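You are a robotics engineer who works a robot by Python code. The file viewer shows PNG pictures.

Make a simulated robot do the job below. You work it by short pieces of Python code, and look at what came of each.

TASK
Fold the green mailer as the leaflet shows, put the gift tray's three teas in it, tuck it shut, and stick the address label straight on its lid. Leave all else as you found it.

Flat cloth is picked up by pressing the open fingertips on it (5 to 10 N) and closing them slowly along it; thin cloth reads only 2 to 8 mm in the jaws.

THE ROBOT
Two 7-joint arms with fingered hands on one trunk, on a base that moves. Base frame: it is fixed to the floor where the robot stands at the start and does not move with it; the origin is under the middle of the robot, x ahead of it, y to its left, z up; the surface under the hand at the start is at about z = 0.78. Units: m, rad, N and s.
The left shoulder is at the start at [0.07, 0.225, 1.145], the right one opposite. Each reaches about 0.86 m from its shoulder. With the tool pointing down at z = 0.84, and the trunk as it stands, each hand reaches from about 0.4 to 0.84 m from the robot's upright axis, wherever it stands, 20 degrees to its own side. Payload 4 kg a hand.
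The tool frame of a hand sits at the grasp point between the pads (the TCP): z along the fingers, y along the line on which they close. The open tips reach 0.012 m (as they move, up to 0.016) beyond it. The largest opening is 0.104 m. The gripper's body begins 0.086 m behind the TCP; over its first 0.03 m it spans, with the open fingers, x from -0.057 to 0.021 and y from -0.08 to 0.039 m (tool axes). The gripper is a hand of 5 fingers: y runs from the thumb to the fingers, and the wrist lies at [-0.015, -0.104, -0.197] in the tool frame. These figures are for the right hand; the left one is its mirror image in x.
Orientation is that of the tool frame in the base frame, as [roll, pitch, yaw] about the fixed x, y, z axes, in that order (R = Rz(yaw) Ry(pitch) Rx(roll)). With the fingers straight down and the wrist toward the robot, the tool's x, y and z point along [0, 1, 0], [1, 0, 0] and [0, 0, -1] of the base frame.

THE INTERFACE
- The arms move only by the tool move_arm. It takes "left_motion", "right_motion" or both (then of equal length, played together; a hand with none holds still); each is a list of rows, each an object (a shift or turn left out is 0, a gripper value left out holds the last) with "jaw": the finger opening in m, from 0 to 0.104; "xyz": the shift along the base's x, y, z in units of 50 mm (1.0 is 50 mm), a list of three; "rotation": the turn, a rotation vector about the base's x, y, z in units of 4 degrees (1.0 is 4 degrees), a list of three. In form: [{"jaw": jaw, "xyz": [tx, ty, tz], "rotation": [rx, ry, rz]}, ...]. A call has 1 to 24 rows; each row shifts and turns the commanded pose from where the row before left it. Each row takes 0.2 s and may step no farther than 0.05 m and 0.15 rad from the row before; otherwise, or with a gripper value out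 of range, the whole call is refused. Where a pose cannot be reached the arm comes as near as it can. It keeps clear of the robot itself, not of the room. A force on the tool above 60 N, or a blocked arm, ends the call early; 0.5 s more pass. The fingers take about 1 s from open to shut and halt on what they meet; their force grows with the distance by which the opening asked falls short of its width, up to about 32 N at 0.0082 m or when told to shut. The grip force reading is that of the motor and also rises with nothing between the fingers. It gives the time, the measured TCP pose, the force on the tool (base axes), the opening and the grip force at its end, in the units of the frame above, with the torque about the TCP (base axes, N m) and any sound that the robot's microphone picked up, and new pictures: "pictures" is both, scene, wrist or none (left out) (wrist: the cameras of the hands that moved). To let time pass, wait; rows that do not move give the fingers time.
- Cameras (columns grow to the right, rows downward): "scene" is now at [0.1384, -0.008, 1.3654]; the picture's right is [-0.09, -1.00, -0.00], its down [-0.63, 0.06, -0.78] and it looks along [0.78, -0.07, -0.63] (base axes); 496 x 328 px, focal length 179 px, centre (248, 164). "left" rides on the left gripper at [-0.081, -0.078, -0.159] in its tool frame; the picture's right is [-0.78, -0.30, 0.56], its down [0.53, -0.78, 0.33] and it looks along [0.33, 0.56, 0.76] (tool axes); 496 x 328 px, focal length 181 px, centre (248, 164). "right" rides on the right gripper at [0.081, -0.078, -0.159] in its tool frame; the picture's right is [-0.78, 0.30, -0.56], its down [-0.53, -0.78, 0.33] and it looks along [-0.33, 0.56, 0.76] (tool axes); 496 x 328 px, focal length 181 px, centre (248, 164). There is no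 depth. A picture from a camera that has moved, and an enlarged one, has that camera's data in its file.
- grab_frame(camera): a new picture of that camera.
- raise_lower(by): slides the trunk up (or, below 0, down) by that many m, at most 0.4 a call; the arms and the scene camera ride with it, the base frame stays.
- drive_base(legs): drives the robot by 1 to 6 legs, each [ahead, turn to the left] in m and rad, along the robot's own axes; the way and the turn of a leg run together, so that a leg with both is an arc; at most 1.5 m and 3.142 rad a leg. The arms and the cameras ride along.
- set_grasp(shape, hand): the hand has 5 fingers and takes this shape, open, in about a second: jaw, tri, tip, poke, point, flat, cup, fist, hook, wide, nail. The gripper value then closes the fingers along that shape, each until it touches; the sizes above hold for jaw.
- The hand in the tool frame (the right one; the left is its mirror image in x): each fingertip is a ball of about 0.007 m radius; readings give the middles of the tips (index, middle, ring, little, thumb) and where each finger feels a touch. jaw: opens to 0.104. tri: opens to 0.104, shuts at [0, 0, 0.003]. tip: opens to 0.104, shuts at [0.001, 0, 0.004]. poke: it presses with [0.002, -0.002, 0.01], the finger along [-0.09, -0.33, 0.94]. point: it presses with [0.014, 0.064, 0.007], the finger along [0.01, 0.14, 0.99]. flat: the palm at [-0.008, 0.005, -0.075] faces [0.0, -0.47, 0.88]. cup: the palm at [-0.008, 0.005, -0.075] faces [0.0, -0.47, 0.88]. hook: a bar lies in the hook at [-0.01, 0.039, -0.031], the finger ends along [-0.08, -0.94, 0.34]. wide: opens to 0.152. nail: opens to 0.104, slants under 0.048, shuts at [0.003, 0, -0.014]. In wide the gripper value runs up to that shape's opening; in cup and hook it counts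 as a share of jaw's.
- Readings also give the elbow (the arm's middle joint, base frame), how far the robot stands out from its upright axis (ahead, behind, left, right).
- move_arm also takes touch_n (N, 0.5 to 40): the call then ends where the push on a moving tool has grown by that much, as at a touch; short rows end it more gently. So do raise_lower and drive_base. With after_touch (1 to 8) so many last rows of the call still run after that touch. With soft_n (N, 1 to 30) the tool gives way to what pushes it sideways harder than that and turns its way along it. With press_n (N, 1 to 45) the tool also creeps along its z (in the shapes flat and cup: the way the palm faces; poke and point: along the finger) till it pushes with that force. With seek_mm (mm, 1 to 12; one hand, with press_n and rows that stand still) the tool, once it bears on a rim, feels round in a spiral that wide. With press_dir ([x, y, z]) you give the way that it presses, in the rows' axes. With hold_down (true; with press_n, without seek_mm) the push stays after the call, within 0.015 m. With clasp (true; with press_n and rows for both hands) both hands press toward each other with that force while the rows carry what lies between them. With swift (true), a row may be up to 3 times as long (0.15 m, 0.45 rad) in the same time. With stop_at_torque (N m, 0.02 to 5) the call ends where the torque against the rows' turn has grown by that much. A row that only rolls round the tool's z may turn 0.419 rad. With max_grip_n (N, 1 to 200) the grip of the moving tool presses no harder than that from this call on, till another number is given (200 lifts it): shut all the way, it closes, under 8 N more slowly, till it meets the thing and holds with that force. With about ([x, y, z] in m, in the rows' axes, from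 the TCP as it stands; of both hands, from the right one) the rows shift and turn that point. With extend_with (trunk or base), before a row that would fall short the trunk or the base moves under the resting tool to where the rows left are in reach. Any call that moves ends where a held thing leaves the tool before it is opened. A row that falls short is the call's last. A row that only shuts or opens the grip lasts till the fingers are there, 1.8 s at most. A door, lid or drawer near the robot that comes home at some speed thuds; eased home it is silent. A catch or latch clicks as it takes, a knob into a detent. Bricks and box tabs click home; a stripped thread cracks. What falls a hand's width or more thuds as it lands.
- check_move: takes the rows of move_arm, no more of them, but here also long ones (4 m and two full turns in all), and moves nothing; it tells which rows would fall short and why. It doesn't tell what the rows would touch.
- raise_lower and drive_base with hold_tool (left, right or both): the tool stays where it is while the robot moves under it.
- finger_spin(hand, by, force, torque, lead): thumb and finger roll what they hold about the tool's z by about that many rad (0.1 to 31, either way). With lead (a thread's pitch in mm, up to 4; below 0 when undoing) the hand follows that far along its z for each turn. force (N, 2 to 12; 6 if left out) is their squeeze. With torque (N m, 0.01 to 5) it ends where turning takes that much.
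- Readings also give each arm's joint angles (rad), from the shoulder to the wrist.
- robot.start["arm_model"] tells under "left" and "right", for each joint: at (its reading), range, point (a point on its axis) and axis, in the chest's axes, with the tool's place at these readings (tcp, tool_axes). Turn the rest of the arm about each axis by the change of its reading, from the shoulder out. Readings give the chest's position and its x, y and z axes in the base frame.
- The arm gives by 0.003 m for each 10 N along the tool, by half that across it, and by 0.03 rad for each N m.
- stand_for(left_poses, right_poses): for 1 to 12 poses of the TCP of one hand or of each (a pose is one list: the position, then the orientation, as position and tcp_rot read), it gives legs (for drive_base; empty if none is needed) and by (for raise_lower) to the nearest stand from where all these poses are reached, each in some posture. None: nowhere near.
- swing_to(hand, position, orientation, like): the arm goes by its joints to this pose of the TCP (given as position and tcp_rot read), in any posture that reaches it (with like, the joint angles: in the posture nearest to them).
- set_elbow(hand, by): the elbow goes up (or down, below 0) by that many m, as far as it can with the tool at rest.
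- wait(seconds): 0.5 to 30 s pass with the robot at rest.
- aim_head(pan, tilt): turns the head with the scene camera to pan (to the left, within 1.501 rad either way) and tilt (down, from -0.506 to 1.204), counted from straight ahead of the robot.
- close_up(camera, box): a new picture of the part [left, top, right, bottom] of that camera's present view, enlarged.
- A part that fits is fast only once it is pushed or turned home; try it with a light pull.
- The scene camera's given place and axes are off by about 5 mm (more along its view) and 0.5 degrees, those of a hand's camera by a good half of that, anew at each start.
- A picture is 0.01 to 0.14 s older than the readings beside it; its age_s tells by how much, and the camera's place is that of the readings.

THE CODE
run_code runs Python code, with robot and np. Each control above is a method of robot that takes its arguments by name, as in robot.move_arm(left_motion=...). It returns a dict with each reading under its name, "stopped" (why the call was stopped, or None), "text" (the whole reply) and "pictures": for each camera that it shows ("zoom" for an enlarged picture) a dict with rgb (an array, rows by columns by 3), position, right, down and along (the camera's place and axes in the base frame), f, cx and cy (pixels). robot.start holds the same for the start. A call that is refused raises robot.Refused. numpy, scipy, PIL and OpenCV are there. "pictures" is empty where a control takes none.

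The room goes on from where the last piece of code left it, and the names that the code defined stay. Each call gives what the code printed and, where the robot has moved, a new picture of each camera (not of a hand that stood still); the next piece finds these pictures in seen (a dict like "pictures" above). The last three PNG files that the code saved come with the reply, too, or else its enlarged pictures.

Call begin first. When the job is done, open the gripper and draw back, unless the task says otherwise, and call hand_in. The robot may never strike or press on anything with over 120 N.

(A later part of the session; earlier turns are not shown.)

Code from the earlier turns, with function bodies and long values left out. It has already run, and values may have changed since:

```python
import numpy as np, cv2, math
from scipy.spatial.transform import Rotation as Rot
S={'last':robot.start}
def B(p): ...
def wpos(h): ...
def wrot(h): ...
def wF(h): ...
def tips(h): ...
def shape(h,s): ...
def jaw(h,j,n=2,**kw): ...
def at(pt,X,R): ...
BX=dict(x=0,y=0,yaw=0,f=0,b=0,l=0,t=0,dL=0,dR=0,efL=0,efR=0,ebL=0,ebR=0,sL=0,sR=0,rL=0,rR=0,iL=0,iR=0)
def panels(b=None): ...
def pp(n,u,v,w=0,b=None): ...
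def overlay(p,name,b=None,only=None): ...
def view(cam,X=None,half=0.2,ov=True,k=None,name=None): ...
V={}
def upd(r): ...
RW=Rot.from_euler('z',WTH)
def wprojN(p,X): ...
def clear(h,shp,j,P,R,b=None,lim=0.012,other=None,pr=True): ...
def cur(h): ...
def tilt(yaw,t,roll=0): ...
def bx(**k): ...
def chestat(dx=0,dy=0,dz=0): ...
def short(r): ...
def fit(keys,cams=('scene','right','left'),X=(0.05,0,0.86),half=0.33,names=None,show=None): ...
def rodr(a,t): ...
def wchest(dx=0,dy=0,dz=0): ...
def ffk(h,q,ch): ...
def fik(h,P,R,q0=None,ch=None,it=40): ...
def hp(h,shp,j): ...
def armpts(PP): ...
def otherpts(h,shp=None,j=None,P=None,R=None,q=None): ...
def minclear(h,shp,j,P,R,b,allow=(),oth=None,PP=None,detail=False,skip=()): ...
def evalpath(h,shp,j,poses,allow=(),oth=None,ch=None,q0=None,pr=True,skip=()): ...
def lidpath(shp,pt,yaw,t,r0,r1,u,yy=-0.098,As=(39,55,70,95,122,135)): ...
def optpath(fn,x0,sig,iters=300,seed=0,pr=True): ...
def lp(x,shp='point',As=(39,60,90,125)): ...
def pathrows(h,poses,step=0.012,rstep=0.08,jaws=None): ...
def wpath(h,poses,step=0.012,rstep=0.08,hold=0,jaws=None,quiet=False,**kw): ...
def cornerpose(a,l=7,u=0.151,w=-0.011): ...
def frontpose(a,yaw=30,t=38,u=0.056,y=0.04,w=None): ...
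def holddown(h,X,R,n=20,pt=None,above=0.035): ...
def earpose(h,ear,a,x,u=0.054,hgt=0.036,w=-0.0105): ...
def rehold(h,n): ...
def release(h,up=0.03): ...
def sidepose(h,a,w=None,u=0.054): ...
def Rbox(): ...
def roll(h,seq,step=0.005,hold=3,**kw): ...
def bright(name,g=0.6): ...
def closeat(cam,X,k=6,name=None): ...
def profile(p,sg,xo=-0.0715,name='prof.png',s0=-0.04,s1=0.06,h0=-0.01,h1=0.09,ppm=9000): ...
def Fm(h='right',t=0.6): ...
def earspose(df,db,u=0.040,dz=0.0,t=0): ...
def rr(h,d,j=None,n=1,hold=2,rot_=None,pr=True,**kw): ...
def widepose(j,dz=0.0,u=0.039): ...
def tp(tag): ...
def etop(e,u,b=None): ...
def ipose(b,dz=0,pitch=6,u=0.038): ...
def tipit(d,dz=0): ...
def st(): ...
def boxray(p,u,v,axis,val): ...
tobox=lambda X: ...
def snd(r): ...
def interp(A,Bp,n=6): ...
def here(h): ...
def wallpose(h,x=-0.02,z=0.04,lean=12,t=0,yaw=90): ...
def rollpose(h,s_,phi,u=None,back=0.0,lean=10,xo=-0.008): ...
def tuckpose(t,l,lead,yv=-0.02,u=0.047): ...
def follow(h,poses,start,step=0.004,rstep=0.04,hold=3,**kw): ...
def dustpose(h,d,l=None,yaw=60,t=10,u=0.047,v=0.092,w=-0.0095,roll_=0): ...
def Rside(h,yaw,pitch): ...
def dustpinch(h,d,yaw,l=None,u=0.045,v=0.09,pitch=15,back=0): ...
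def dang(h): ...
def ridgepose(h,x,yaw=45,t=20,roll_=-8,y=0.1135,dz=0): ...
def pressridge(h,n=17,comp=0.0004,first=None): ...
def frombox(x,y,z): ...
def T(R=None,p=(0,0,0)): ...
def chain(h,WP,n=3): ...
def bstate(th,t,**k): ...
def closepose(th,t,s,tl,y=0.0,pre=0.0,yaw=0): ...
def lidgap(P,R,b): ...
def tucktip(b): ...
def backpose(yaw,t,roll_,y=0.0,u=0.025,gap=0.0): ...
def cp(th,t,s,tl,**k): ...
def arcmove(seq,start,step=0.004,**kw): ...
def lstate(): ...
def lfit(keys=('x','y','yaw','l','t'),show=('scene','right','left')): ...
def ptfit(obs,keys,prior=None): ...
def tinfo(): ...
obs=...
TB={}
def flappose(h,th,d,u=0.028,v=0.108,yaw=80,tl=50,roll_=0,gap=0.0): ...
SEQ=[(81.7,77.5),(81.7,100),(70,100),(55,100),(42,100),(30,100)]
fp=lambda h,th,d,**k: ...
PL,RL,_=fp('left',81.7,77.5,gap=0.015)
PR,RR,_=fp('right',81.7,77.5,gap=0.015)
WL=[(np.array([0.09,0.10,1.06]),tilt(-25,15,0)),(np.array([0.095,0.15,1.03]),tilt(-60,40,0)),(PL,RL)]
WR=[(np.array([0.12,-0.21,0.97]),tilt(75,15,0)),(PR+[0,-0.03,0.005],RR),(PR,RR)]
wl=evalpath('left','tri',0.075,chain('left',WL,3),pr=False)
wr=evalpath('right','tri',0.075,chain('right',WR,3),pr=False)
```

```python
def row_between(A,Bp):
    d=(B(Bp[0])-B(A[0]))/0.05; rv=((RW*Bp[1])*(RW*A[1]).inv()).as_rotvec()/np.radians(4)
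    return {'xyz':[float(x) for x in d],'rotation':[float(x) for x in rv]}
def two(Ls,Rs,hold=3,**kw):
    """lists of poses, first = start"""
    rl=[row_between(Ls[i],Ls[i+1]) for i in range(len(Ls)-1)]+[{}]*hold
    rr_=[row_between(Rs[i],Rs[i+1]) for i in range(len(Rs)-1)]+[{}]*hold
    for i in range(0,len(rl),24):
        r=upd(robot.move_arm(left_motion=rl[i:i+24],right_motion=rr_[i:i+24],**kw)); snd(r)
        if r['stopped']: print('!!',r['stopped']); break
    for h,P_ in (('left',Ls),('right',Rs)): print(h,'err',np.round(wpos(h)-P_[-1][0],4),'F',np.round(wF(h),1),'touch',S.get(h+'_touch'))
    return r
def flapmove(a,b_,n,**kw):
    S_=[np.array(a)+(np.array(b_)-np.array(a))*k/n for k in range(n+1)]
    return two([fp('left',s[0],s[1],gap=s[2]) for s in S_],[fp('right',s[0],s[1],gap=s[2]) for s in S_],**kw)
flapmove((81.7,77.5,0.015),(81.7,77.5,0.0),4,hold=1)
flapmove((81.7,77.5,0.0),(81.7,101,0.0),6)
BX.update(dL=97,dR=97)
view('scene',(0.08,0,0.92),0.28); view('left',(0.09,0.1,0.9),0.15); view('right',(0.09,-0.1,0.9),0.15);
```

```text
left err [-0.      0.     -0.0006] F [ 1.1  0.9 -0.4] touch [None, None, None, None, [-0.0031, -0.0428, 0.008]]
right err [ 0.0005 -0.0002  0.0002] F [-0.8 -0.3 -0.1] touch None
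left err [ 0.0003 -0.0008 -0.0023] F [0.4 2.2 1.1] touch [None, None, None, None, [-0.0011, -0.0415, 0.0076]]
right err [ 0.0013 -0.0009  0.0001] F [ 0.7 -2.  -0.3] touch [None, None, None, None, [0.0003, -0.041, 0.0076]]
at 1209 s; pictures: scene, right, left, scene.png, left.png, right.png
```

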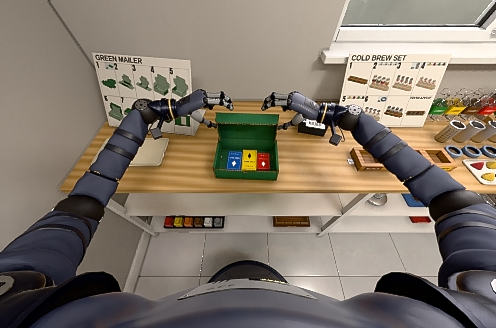

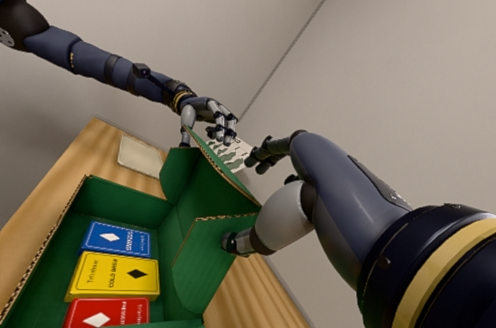

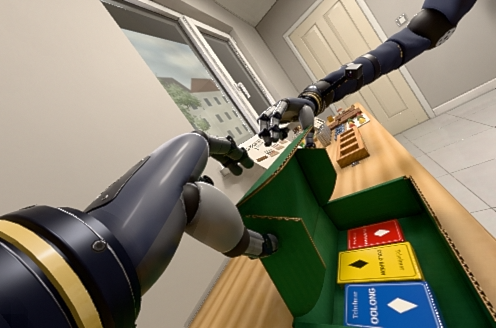

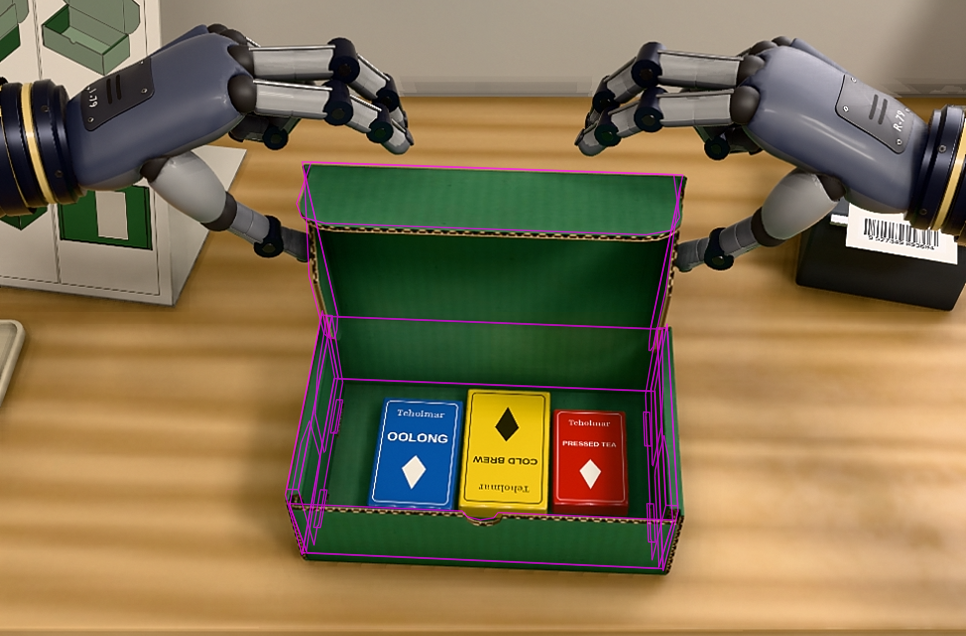

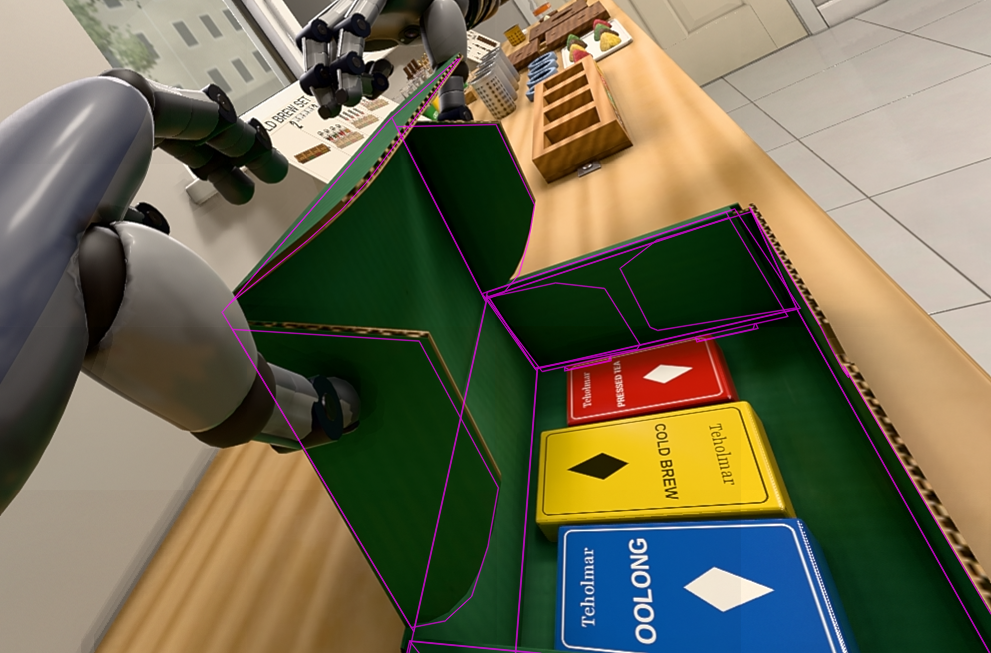

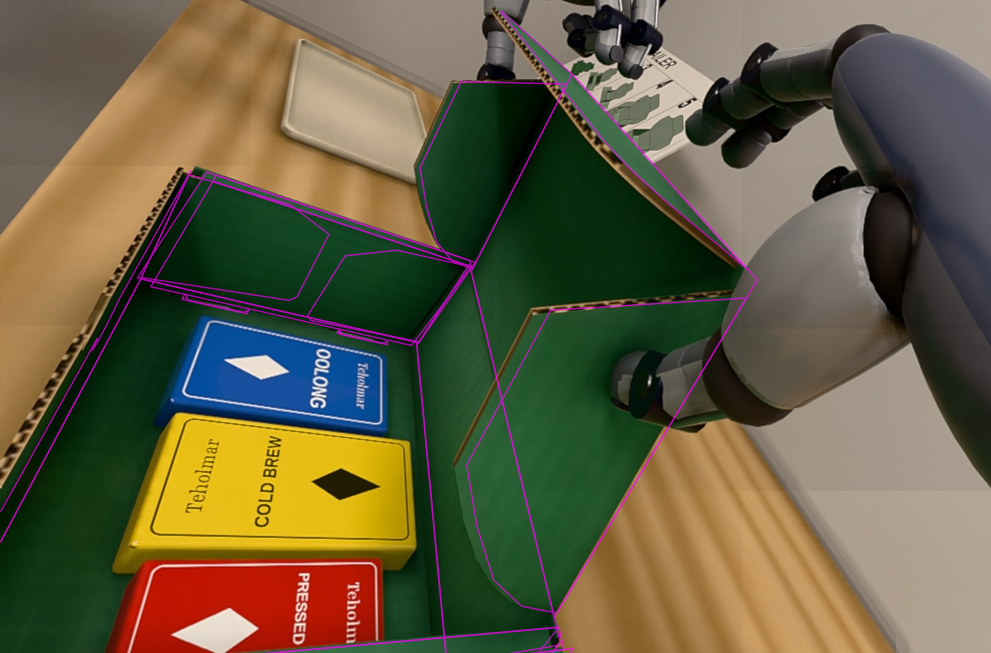

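```python
flapmove((81.7,101,0.0),(81.7,106,0.0),2,hold=0)
flapmove((81.7,106,0.0),(55,106,0.0),10)
BX.update(dL=100,dR=100,l=180-55-BX['b'])
view('scene',(0.08,0,0.9),0.28); view('left',(0.07,0.1,0.88),0.15); view('right',(0.07,-0.1,0.88),0.15);
```

```text
left err [ 0.0002  0.0017 -0.0013] F [0.4 3.1 1.3] touch [None, None, None, None, [-0.0001, -0.0407, 0.0072]]
right err [ 0.0017 -0.0006  0.0019] F [-0.7 -1.9 -2. ] touch [None, None, None, None, [0.0004, -0.043, 0.0086]]
left err [-0.002  -0.0021 -0.0003] F [-0.2  0.2  2.8] touch [[-0.0082, 0.0394, 0.0077], [0.0114, 0.0443, 0.0084], None, None, [-0.0013, -0.0371, 0.0096]]
right err [ 0.0001 -0.001   0.0031] F [-0.2  0.5  2.2] touch [[0.0078, 0.0377, 0.0081], [-0.0101, 0.0403, 0.008], None, None, [0.0013, -0.0375, 0.0093]]
at 1213 s; pictures: scene, right, left, scene.png, left.png, right.png
```

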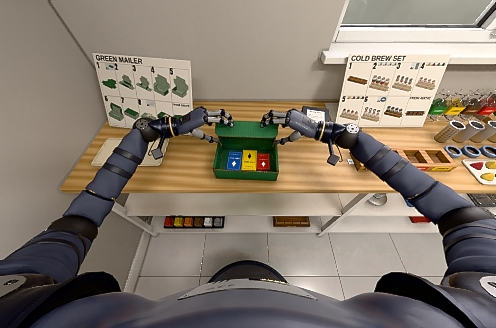

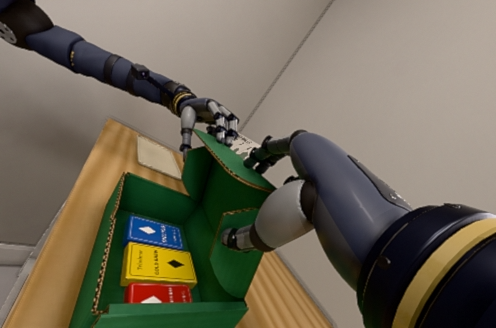

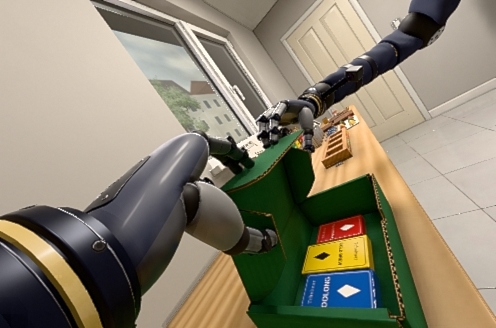

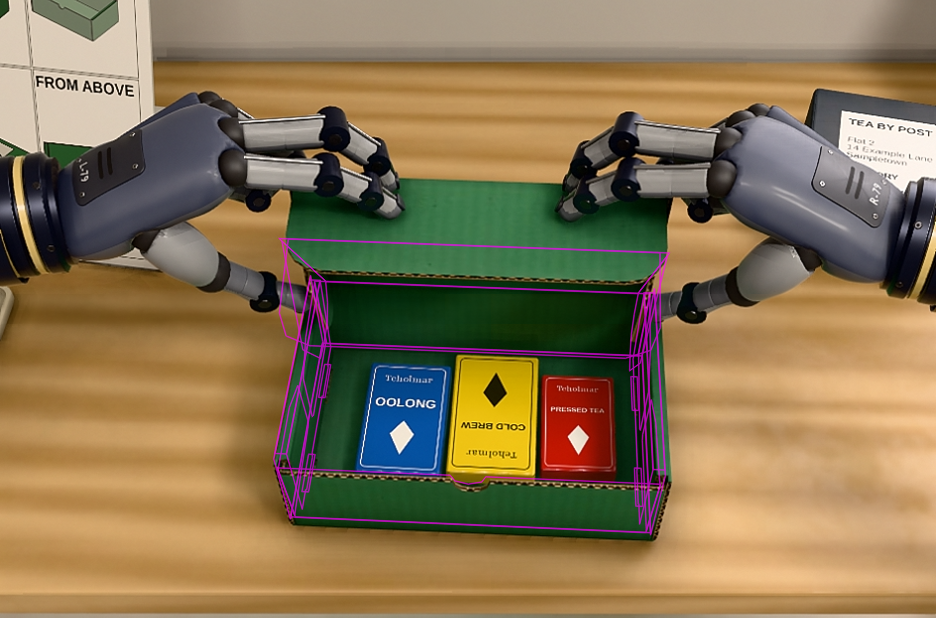

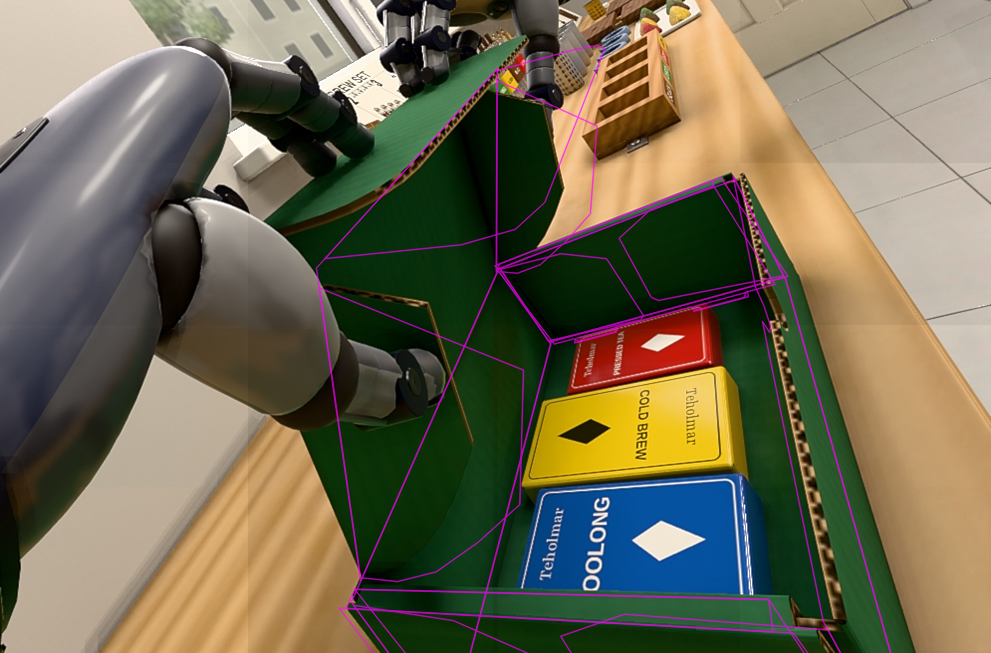

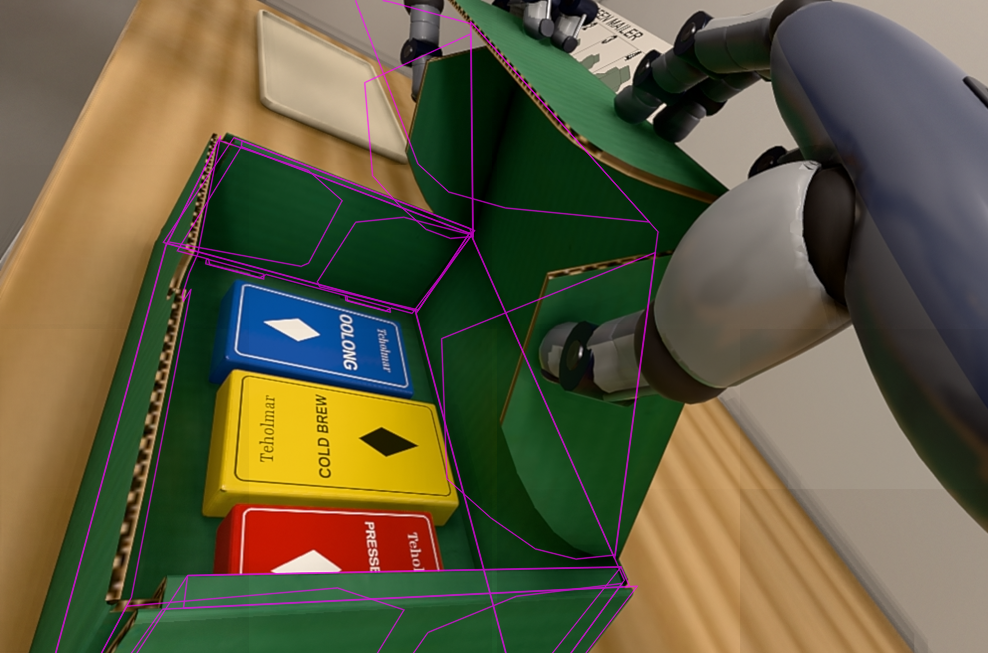

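```python
obs=[('scene','t',.062,.082,0,325,273),('scene','t',.062,-.082,0,633,283),('scene','f',.068,-.113,0,277,468),('scene','f',.068,.113,0,668,484),('scene','base',-.0755,.116,-.001,292,522),('scene','base',-.0755,-.116,-.001,654,541),
('left','dL',.058,-.118,0,428,303),('left','dL',.058,-.063,0,473,443),('left','dR',.058,.118,0,545,104),('left','dR',.058,.063,0,563,187),('left','f',.068,.113,0,744,175),('left','f',.068,-.113,0,843,622),('left','t',.062,.082,0,388,186),
('right','dR',.058,.118,0,547,273),('right','dR',.058,.063,0,501,420),('right','dL',.058,-.118,0,428,58),('right','dL',.058,-.063,0,406,150),('right','f',.068,-.113,0,217,134),('right','f',.068,.113,0,112,603),('right','t',.062,-.082,0,572,140)]
BX.update(l=19,dL=96,dR=96)
ptfit(obs,['x','y','yaw','b','l','t','f','dL','dR']); tinfo()
def contacts():
    for h,n in (('left','dL'),('right','dR')):
        tp=tips(h); f=lambda k,X:np.round((np.linalg.inv(panels()[k][0])@np.r_[X,1])[:3],4)
        print(h,'thumb on flap',f(n,tp[4]),'index on t',f('t',tp[0]),'middle on t',f('t',tp[1]),'middle on l',f('l',tp[1]))
contacts()
for c in ('left','right'): overlay(V[c],c+'.png')
```

```text
{'x': 0.0748, 'y': -0.003, 'yaw': -3.1898, 'b': 92.3415, 'l': 17.3506, 't': 81.996, 'f': 83.7196, 'dL': 102.0212, 'dR': 102.3802}
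[[-5.0, -0.4], [-0.6, 1.3], [1.0, 1.7], [-3.0, 3.1], [0.0, 0.4], [-0.9, -0.4], [-2.7, -0.6], [-1.1, 0.5], [-3.1, -1.9], [-0.4, 0.6], [-2.3, -1.4], [-2.1, -1.3], [6.7, -2.9], [1.3, -0.5], [-0.5, 1.1], [0.3, 0.1], [-0.7, 0.9], [-0.5, 0.7], [-0.3, 0.2], [-3.2, -0.3]]
theta 70.3 thumb on t [0.0477 0.1011 0.0541] tucktip [-0.0383 -0.      0.1909]
left thumb on flap [ 0.0544 -0.098  -0.0076] index on t [ 0.0269  0.0472 -0.0088] middle on t [ 0.0097  0.0512 -0.0061] middle on l [0.1524 0.0512 0.0087]
right thumb on flap [ 0.0495  0.0992 -0.0084] index on t [ 0.0243 -0.0487 -0.0095] middle on t [ 0.006  -0.0515 -0.0083] middle on l [ 0.1541 -0.0515  0.0048]
at 1213 s; pictures: left.png, right.png
```

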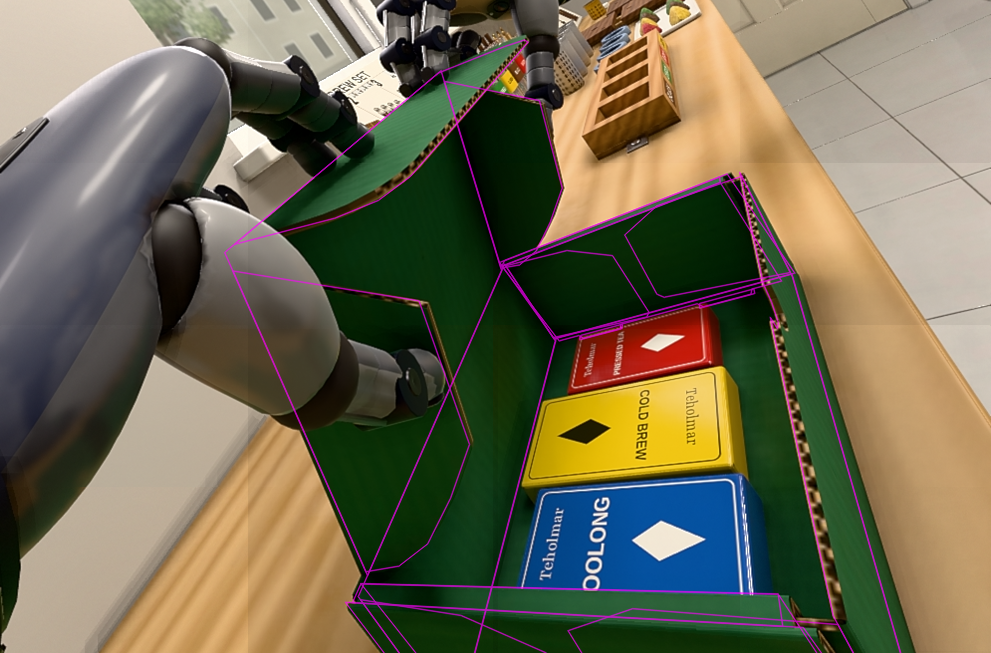

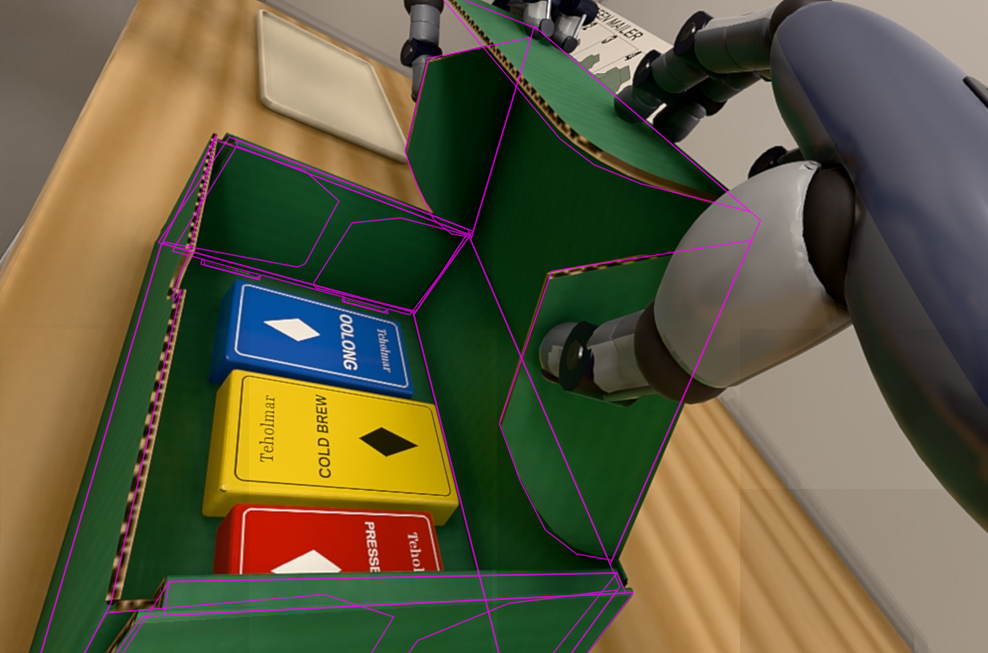

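```python
def rotabout(pose,X,deg):
    Q=Rot.from_rotvec(Rbox().apply([0,-1,0])*np.radians(deg))   # positive closes the lid
    return (X+Q.apply(pose[0]-X),Q*pose[1])
def hingepath(h,deg,extra,out,n):
    sg=1 if h=='left' else -1; A=(wpos(h),wrot(h)); Fc=np.array(tips(h))[:2].mean(0); H=pp('l',0,0,0); res=[]
    for k in range(n+1):
        s=k/n; p_=rotabout(A,Fc,extra*s); p_=rotabout(p_,H,deg*s); res.append((p_[0]+Rbox().apply([0,sg*out*s,0]),p_[1]))
    return res
for h in ('left','right'):
    Ps=hingepath(h,40,8,0.003,4); n='dL' if h=='left' else 'dR'
    evalpath(h,'tri',0.075,[(p_[0],p_[1],bstate(70.3-10*i,82)) for i,p_ in enumerate(Ps)],allow=[('thumb',n),('index','t'),('middle','t'),('middle','l')])
```

```text
[0.073 0.077 0.957] q [ 0.52  0.61 -0.46  1.6   2.08 -0.96 -1.23] e 0.0000 ['middle-t -0', 'ring-l 5', 'ring-dL 9', 'thumb-rL 63']
[0.056 0.078 0.942] q [ 0.39  0.57 -0.36  1.66  2.09 -0.97 -1.49] e 0.0001 ['ring-t 4', 'ring-l 6', 'ring-dL 9', 'thumb-rL 47']
[0.043 0.08  0.924] q [ 0.27  0.5  -0.27  1.67  2.09 -1.04 -1.76] e 0.0001 ['ring-t 4', 'ring-l 6', 'ring-dL 10', 'thumb-rL 30']
[0.033 0.081 0.905] q [ 0.19  0.42 -0.18  1.64  2.09 -1.14 -2.05] e 0.0001 ['ring-t 5', 'ring-l 7', 'ring-dL 10', 'thumb-rL 12']
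[0.026 0.082 0.884] q [ 0.14  0.32 -0.1   1.57  2.07 -1.28 -2.32] e 0.0002 ['thumb-rL -4', 'thumb-iL -4', 'thumb-efL -1', 'thumb-sL -1']
[ 0.068 -0.082  0.96 ] q [ 0.66  0.83 -0.82  1.72  2.39 -0.6  -1.37] e 0.0002 ['ring-l 3', 'ring-t 4', 'ring-dR 8', 'thumb-rR 66']
[ 0.051 -0.082  0.946] q [ 0.46  0.78 -0.64  1.78  2.33 -0.63 -1.6 ] e 0.0001 ['ring-l 4', 'ring-t 5', 'ring-dR 9', 'thumb-rR 50']
[ 0.036 -0.082  0.929] q [ 0.29  0.7  -0.5   1.79  2.29 -0.7  -1.87] e 0.0002 ['ring-l 5', 'ring-t 6', 'ring-dR 9', 'thumb-rR 34']
[ 0.025 -0.082  0.909] q [ 0.16  0.59 -0.37  1.77  2.25 -0.83 -2.13] e 0.0002 ['ring-l 5', 'ring-t 7', 'ring-dR 10', 'thumb-rR 17']
[ 0.017 -0.083  0.889] q [ 0.08  0.45 -0.25  1.71  2.18 -1.   -2.38] e 0.0003 ['thumb-rR 1', 'thumb-iR 1', 'thumb-sR 4', 'thumb-efR 4']
at 1213 s; pictures: none, as the robot has not moved
```

```python
two(hingepath('left',12,5,0.002,6),hingepath('right',12,5,0.002,6))
BX.update(l=BX['l']+12,dL=99,dR=99); contacts()
view('scene',(0.08,0,0.9),0.28); view('left',(0.07,0.1,0.88),0.15); view('right',(0.07,-0.1,0.88),0.15);
```

```text
left err [ 0.0005  0.0012 -0.0002] F [-1.   0.7  3.2] touch [[-0.008, 0.039, 0.0073], [0.0102, 0.0427, 0.0076], None, None, [-0.0012, -0.0381, 0.008]]
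right err [ 0.0009 -0.0005 -0.0004] F [-1.4 -0.2  3. ] touch [[0.0078, 0.0381, 0.0084], [-0.0091, 0.0406, 0.0079], None, None, [0.002, -0.0377, 0.009]]
left thumb on flap [ 0.0498 -0.0939 -0.0099] index on t [ 0.0266  0.0504 -0.0077] middle on t [ 0.0092  0.0544 -0.0065] middle on l [0.1527 0.0544 0.0082]
right thumb on flap [ 0.0448  0.0964 -0.0091] index on t [ 0.0226 -0.0514 -0.007 ] middle on t [ 0.0062 -0.0546 -0.0081] middle on l [ 0.1539 -0.0546  0.005 ]
at 1215 s; pictures: scene, right, left, scene.png, left.png, right.png
```

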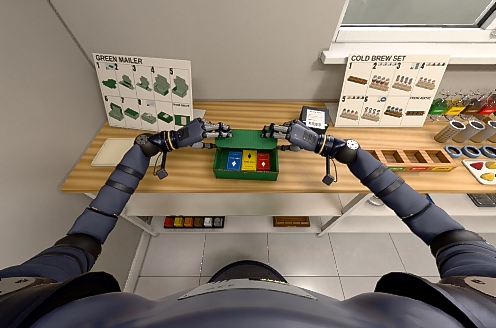

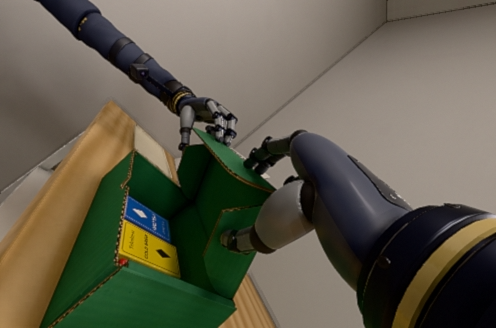

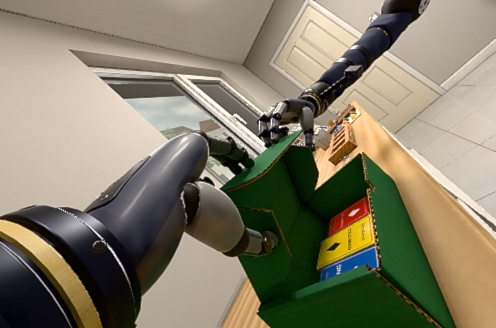

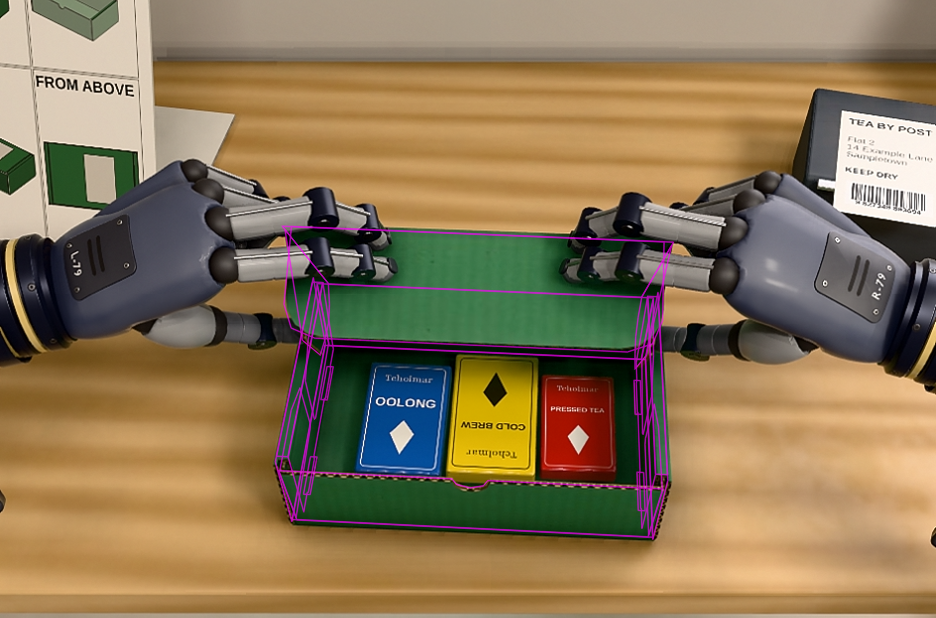

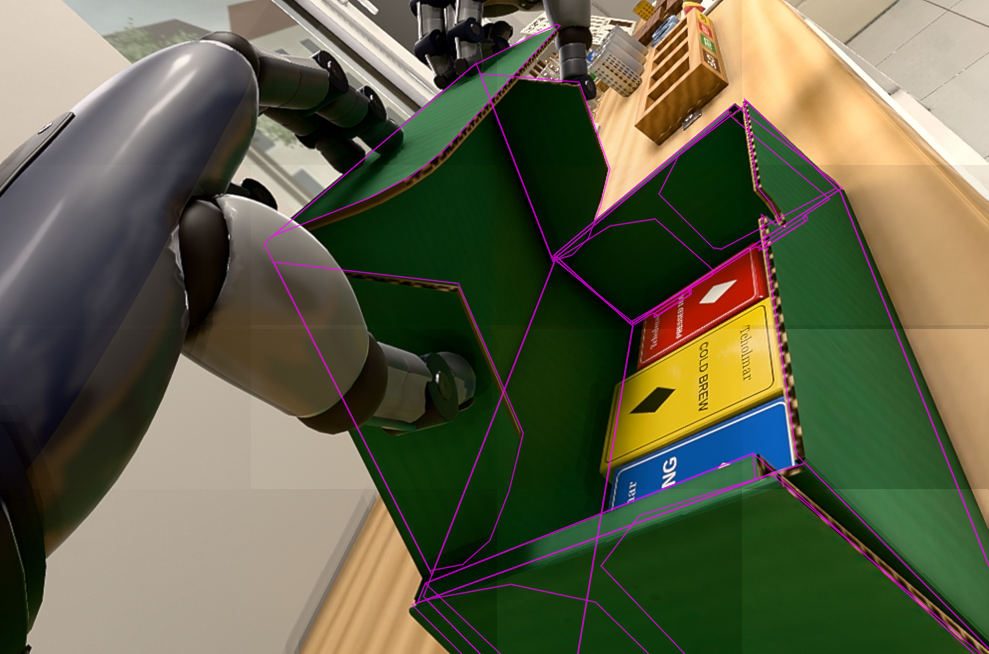

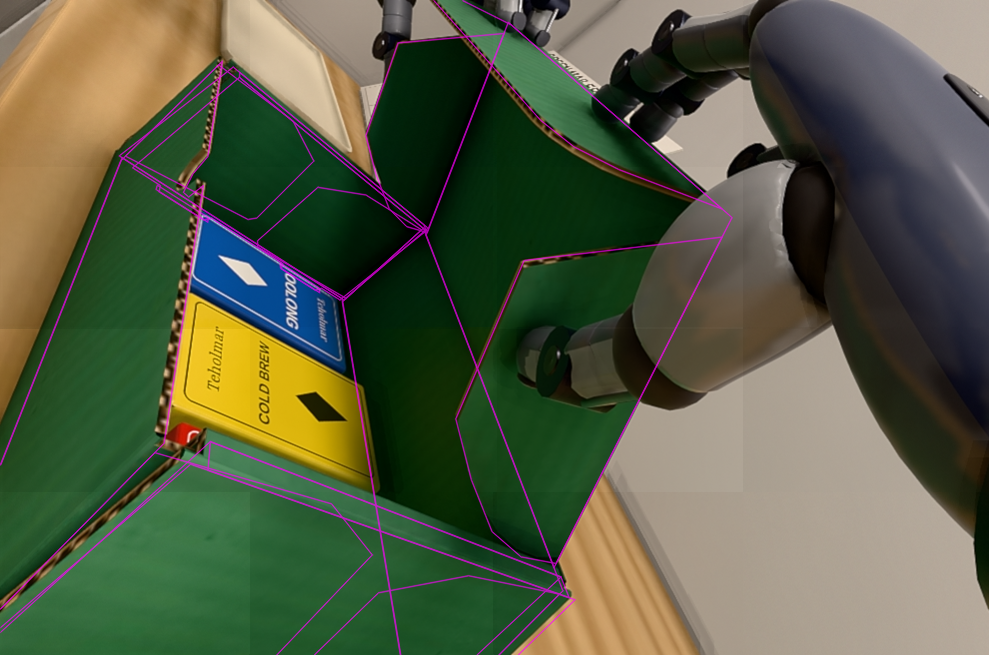

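```python
two(hingepath('left',14,3,0.003,7),hingepath('right',14,3,0.003,7))
BX.update(l=BX['l']+14,dL=96,dR=96); contacts(); tinfo()
view('scene',(0.08,0,0.88),0.28); view('left',(0.05,0.1,0.87),0.15); view('right',(0.05,-0.1,0.87),0.15);
```

```text
left err [ 0.0003 -0.0007 -0.0014] F [-0.9  0.5  2.1] touch [[-0.0075, 0.0391, 0.0087], [0.0099, 0.041, 0.0079], None, None, [-0.0021, -0.0395, 0.0083]]
right err [ 0.0006  0.0008 -0.0024] F [-1.4 -0.6  1.4] touch [[0.0088, 0.0376, 0.0081], [-0.0096, 0.0392, 0.0082], None, None, [0.0016, -0.0406, 0.0084]]
left thumb on flap [ 0.0474 -0.0904 -0.01  ] index on t [ 0.0272  0.0525 -0.0058] middle on t [ 0.0105  0.0568 -0.0056] middle on l [0.152  0.0568 0.0097]
right thumb on flap [ 0.043   0.0908 -0.0086] index on t [ 0.0239 -0.0528 -0.0053] middle on t [ 0.0072 -0.0568 -0.0064] middle on l [ 0.1524 -0.0568  0.0063]
theta 44.3 thumb on t [0.0401 0.11   0.0608] tucktip [-0.0816 -0.      0.1303]
at 1218 s; pictures: scene, right, left, scene.png, left.png, right.png
```

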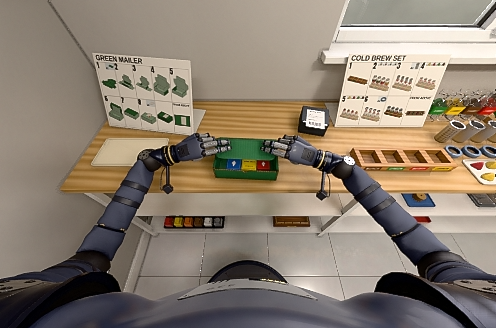

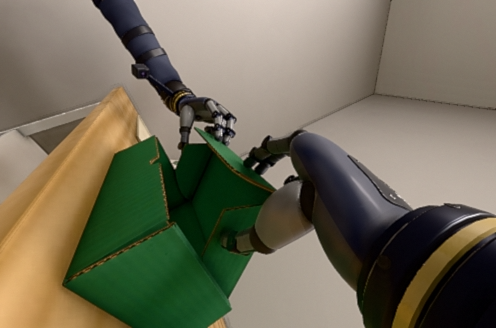

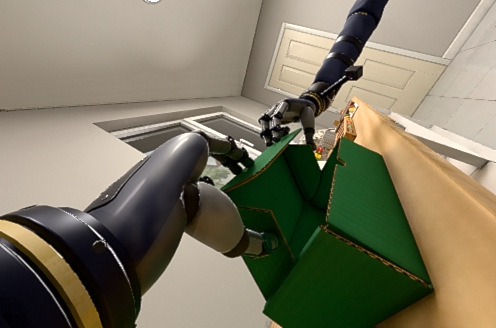

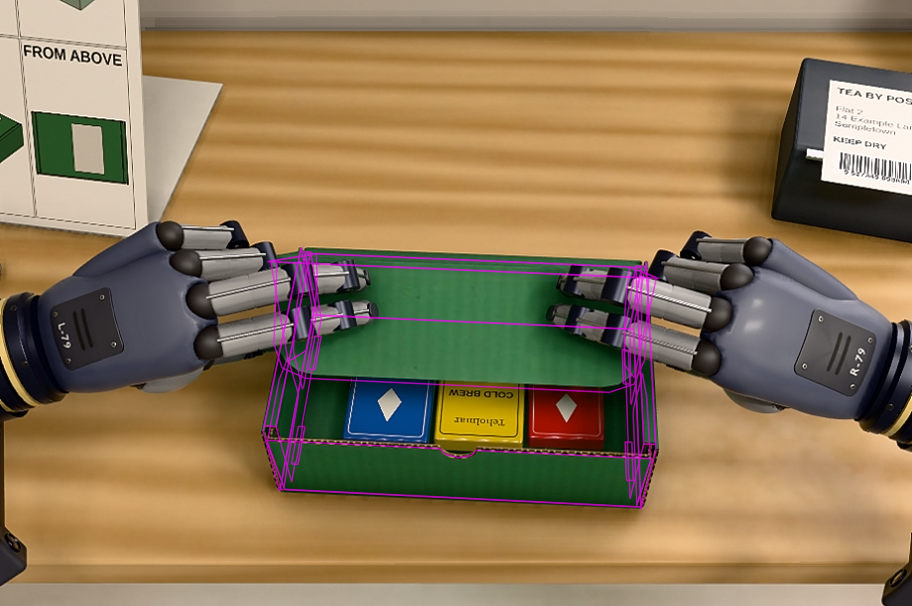

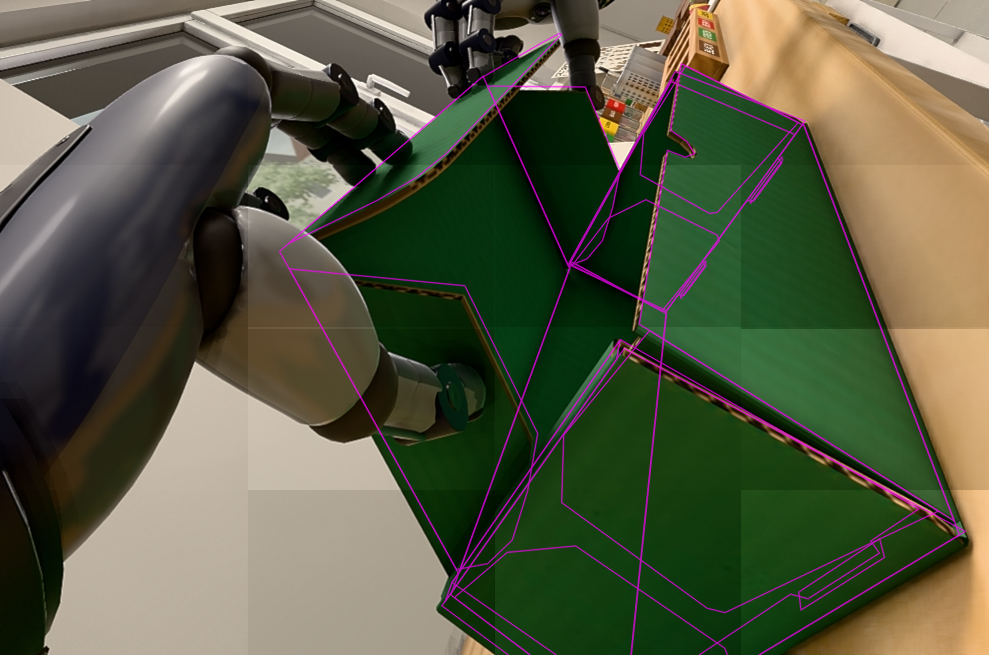

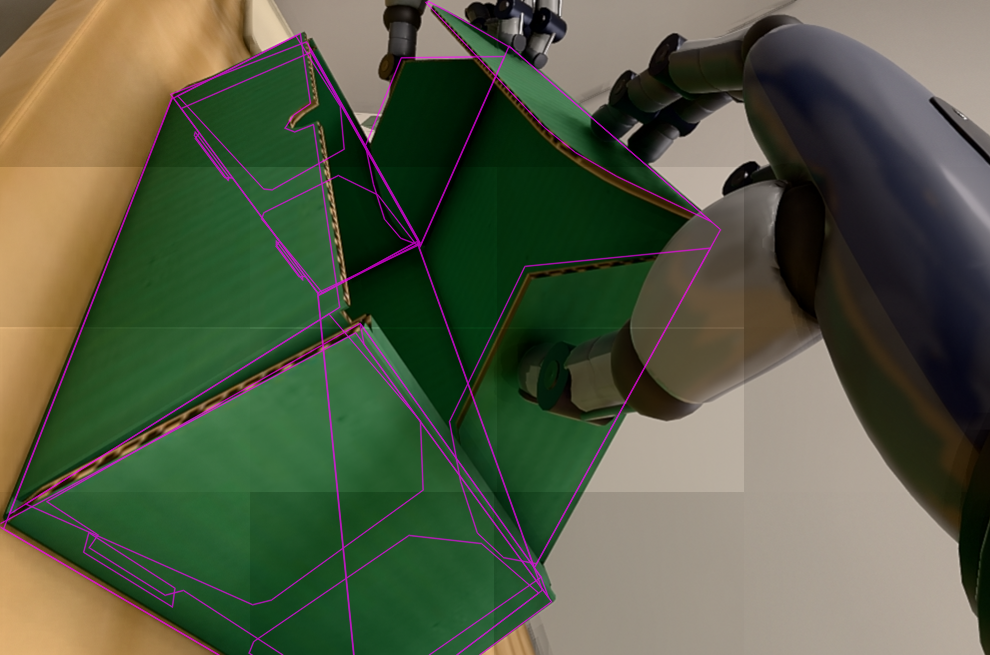

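```python
two(hingepath('left',2,0,0.006,4),hingepath('right',2,0,0.006,4))
BX.update(l=BX['l']+1,dL=90,dR=90,t=83); contacts(); tinfo()
def lcontact(th,t,j,a=0.036,y=0.02,gapf=0.0,gapt=0.0,yaw=0):
    """left hand, fingers on lid a behind the tuck crease, thumb on the tuck; returns pose, s, tilt"""
    b=bstate(th,t); Fp=np.array([0,j/2+0.007,0.004]); Tp=np.array([0,-(j/2+0.008),0.003])
    C=pp('l',0.145-a,y,-0.0085-gapf,b); Mi=np.linalg.inv(panels(b)['t'][0])
    def f(tl):
        R=tilt(BX['yaw']+yaw,tl,0); P=at(Fp,C,R); return (Mi@np.r_[P+R.apply(Tp),1])[:3]
    from scipy.optimize import brentq
    tl=brentq(lambda x:f(x)[2]+0.0085+gapt,-60,40+(45-th)*0.8)
    R=tilt(BX['yaw']+yaw,tl,0); return (at(Fp,C,R),R,b),f(tl)[0],tl
for th,t,j,a in ((44,78,0.066,0.036),(44,78,0.06,0.03),(30,78,0.06,0.03),(30,90,0.054,0.03),(27,101,0.048,0.03),(21,101,0.048,0.03)):
    p_,s,tl=lcontact(th,t,j,a); print(th,t,j,a,'s %.4f tilt %.1f'%(s,tl),np.round(p_[0],4),np.round(tucktip(p_[2]),4))
```

```text
>> ['stopped in row 6 (right hand): the held thing left the tool; the commanded pose is now the measured one']
!! stopped in row 6 (right hand): the held thing left the tool; the commanded pose is now the measured one
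left err [-0.0011  0.0008  0.0013] F [-1.2 -0.2  2.3] touch [[-0.0078, 0.039, 0.0079], [0.0095, 0.041, 0.0086], None, None, None]
right err [-0.0006 -0.0007 -0.0013] F [-0.7 -0.8  0.3] touch [None, [-0.0093, 0.0413, 0.0076], None, None, None]
left thumb on flap [ 0.0496 -0.0912 -0.0117] index on t [ 0.0299  0.0594 -0.0074] middle on t [ 0.0131  0.0636 -0.0071] middle on l [0.1537 0.0636 0.0122]
right thumb on flap [ 0.0469  0.0896 -0.011 ] index on t [ 0.0272 -0.0577 -0.0066] middle on t [ 0.0093 -0.0622 -0.0051] middle on l [ 0.1512 -0.0622  0.0086]
theta 43.3 thumb on t [0.0426 0.1167 0.0594] tucktip [-0.082  -0.      0.1268]
44 78 0.066 0.036 s 0.0535 tilt 3.5 [0.0346 0.0193 0.9323] [-0.0844 -0.      0.133 ]
44 78 0.06 0.03 s 0.0512 tilt 6.0 [0.0332 0.0193 0.935 ] [-0.0844 -0.      0.133 ]
30 78 0.06 0.03 s 0.0512 tilt 20.0 [0.0158 0.0203 0.9049] [-0.0958 -0.      0.0934]
30 90 0.054 0.03 s 0.0488 tilt 26.9 [0.0198 0.0201 0.902 ] [-0.0853 -0.      0.0858]
27 101 0.048 0.03 s 0.0464 tilt 36.0 [0.0213 0.02   0.8937] [-0.075  -0.      0.0732]
21 101 0.048 0.03 s 0.0464 tilt 42.0 [0.0173 0.0202 0.8803] [-0.0749 -0.      0.0578]
at 1219 s; pictures: scene, right, left
```

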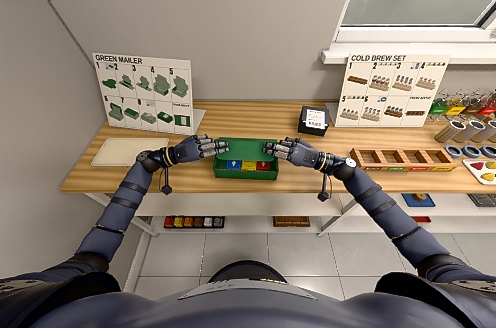

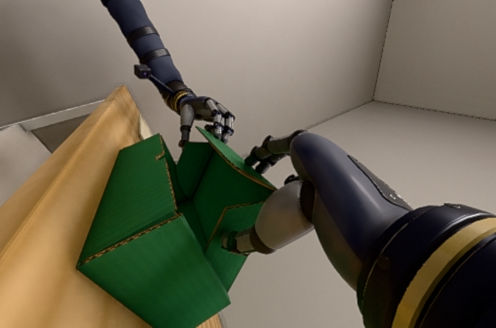

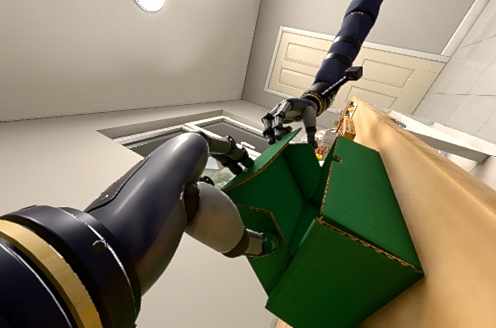

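```python
nt=-panels()['t'][0][:3,2]; print(nt)
r=rr('left',nt*0.012+[0,0.006,0],n=6,hold=3); snd(r)
st()
view('scene',(0.08,0,0.88),0.28); view('right',(0.05,-0.1,0.87),0.15);
```

```text
[-0.6377  0.0355  0.7695]
left [0.0282 0.0987 0.9171] F [ 0.2  0.4 -0.6] gap 0.0749 g 0.2 touch None  
   R [-0.8  0.3  1.6] gap 0.0757 g 0.1 [[0.0082, 0.0403, 0.0081], [-0.0092, 0.0401, 0.0075], None, None, None]
   L [ 0.2  0.1 -0.2] gap 0.0749 g 0.2 None
at 1222 s; pictures: scene, left, scene.png, right.png
```

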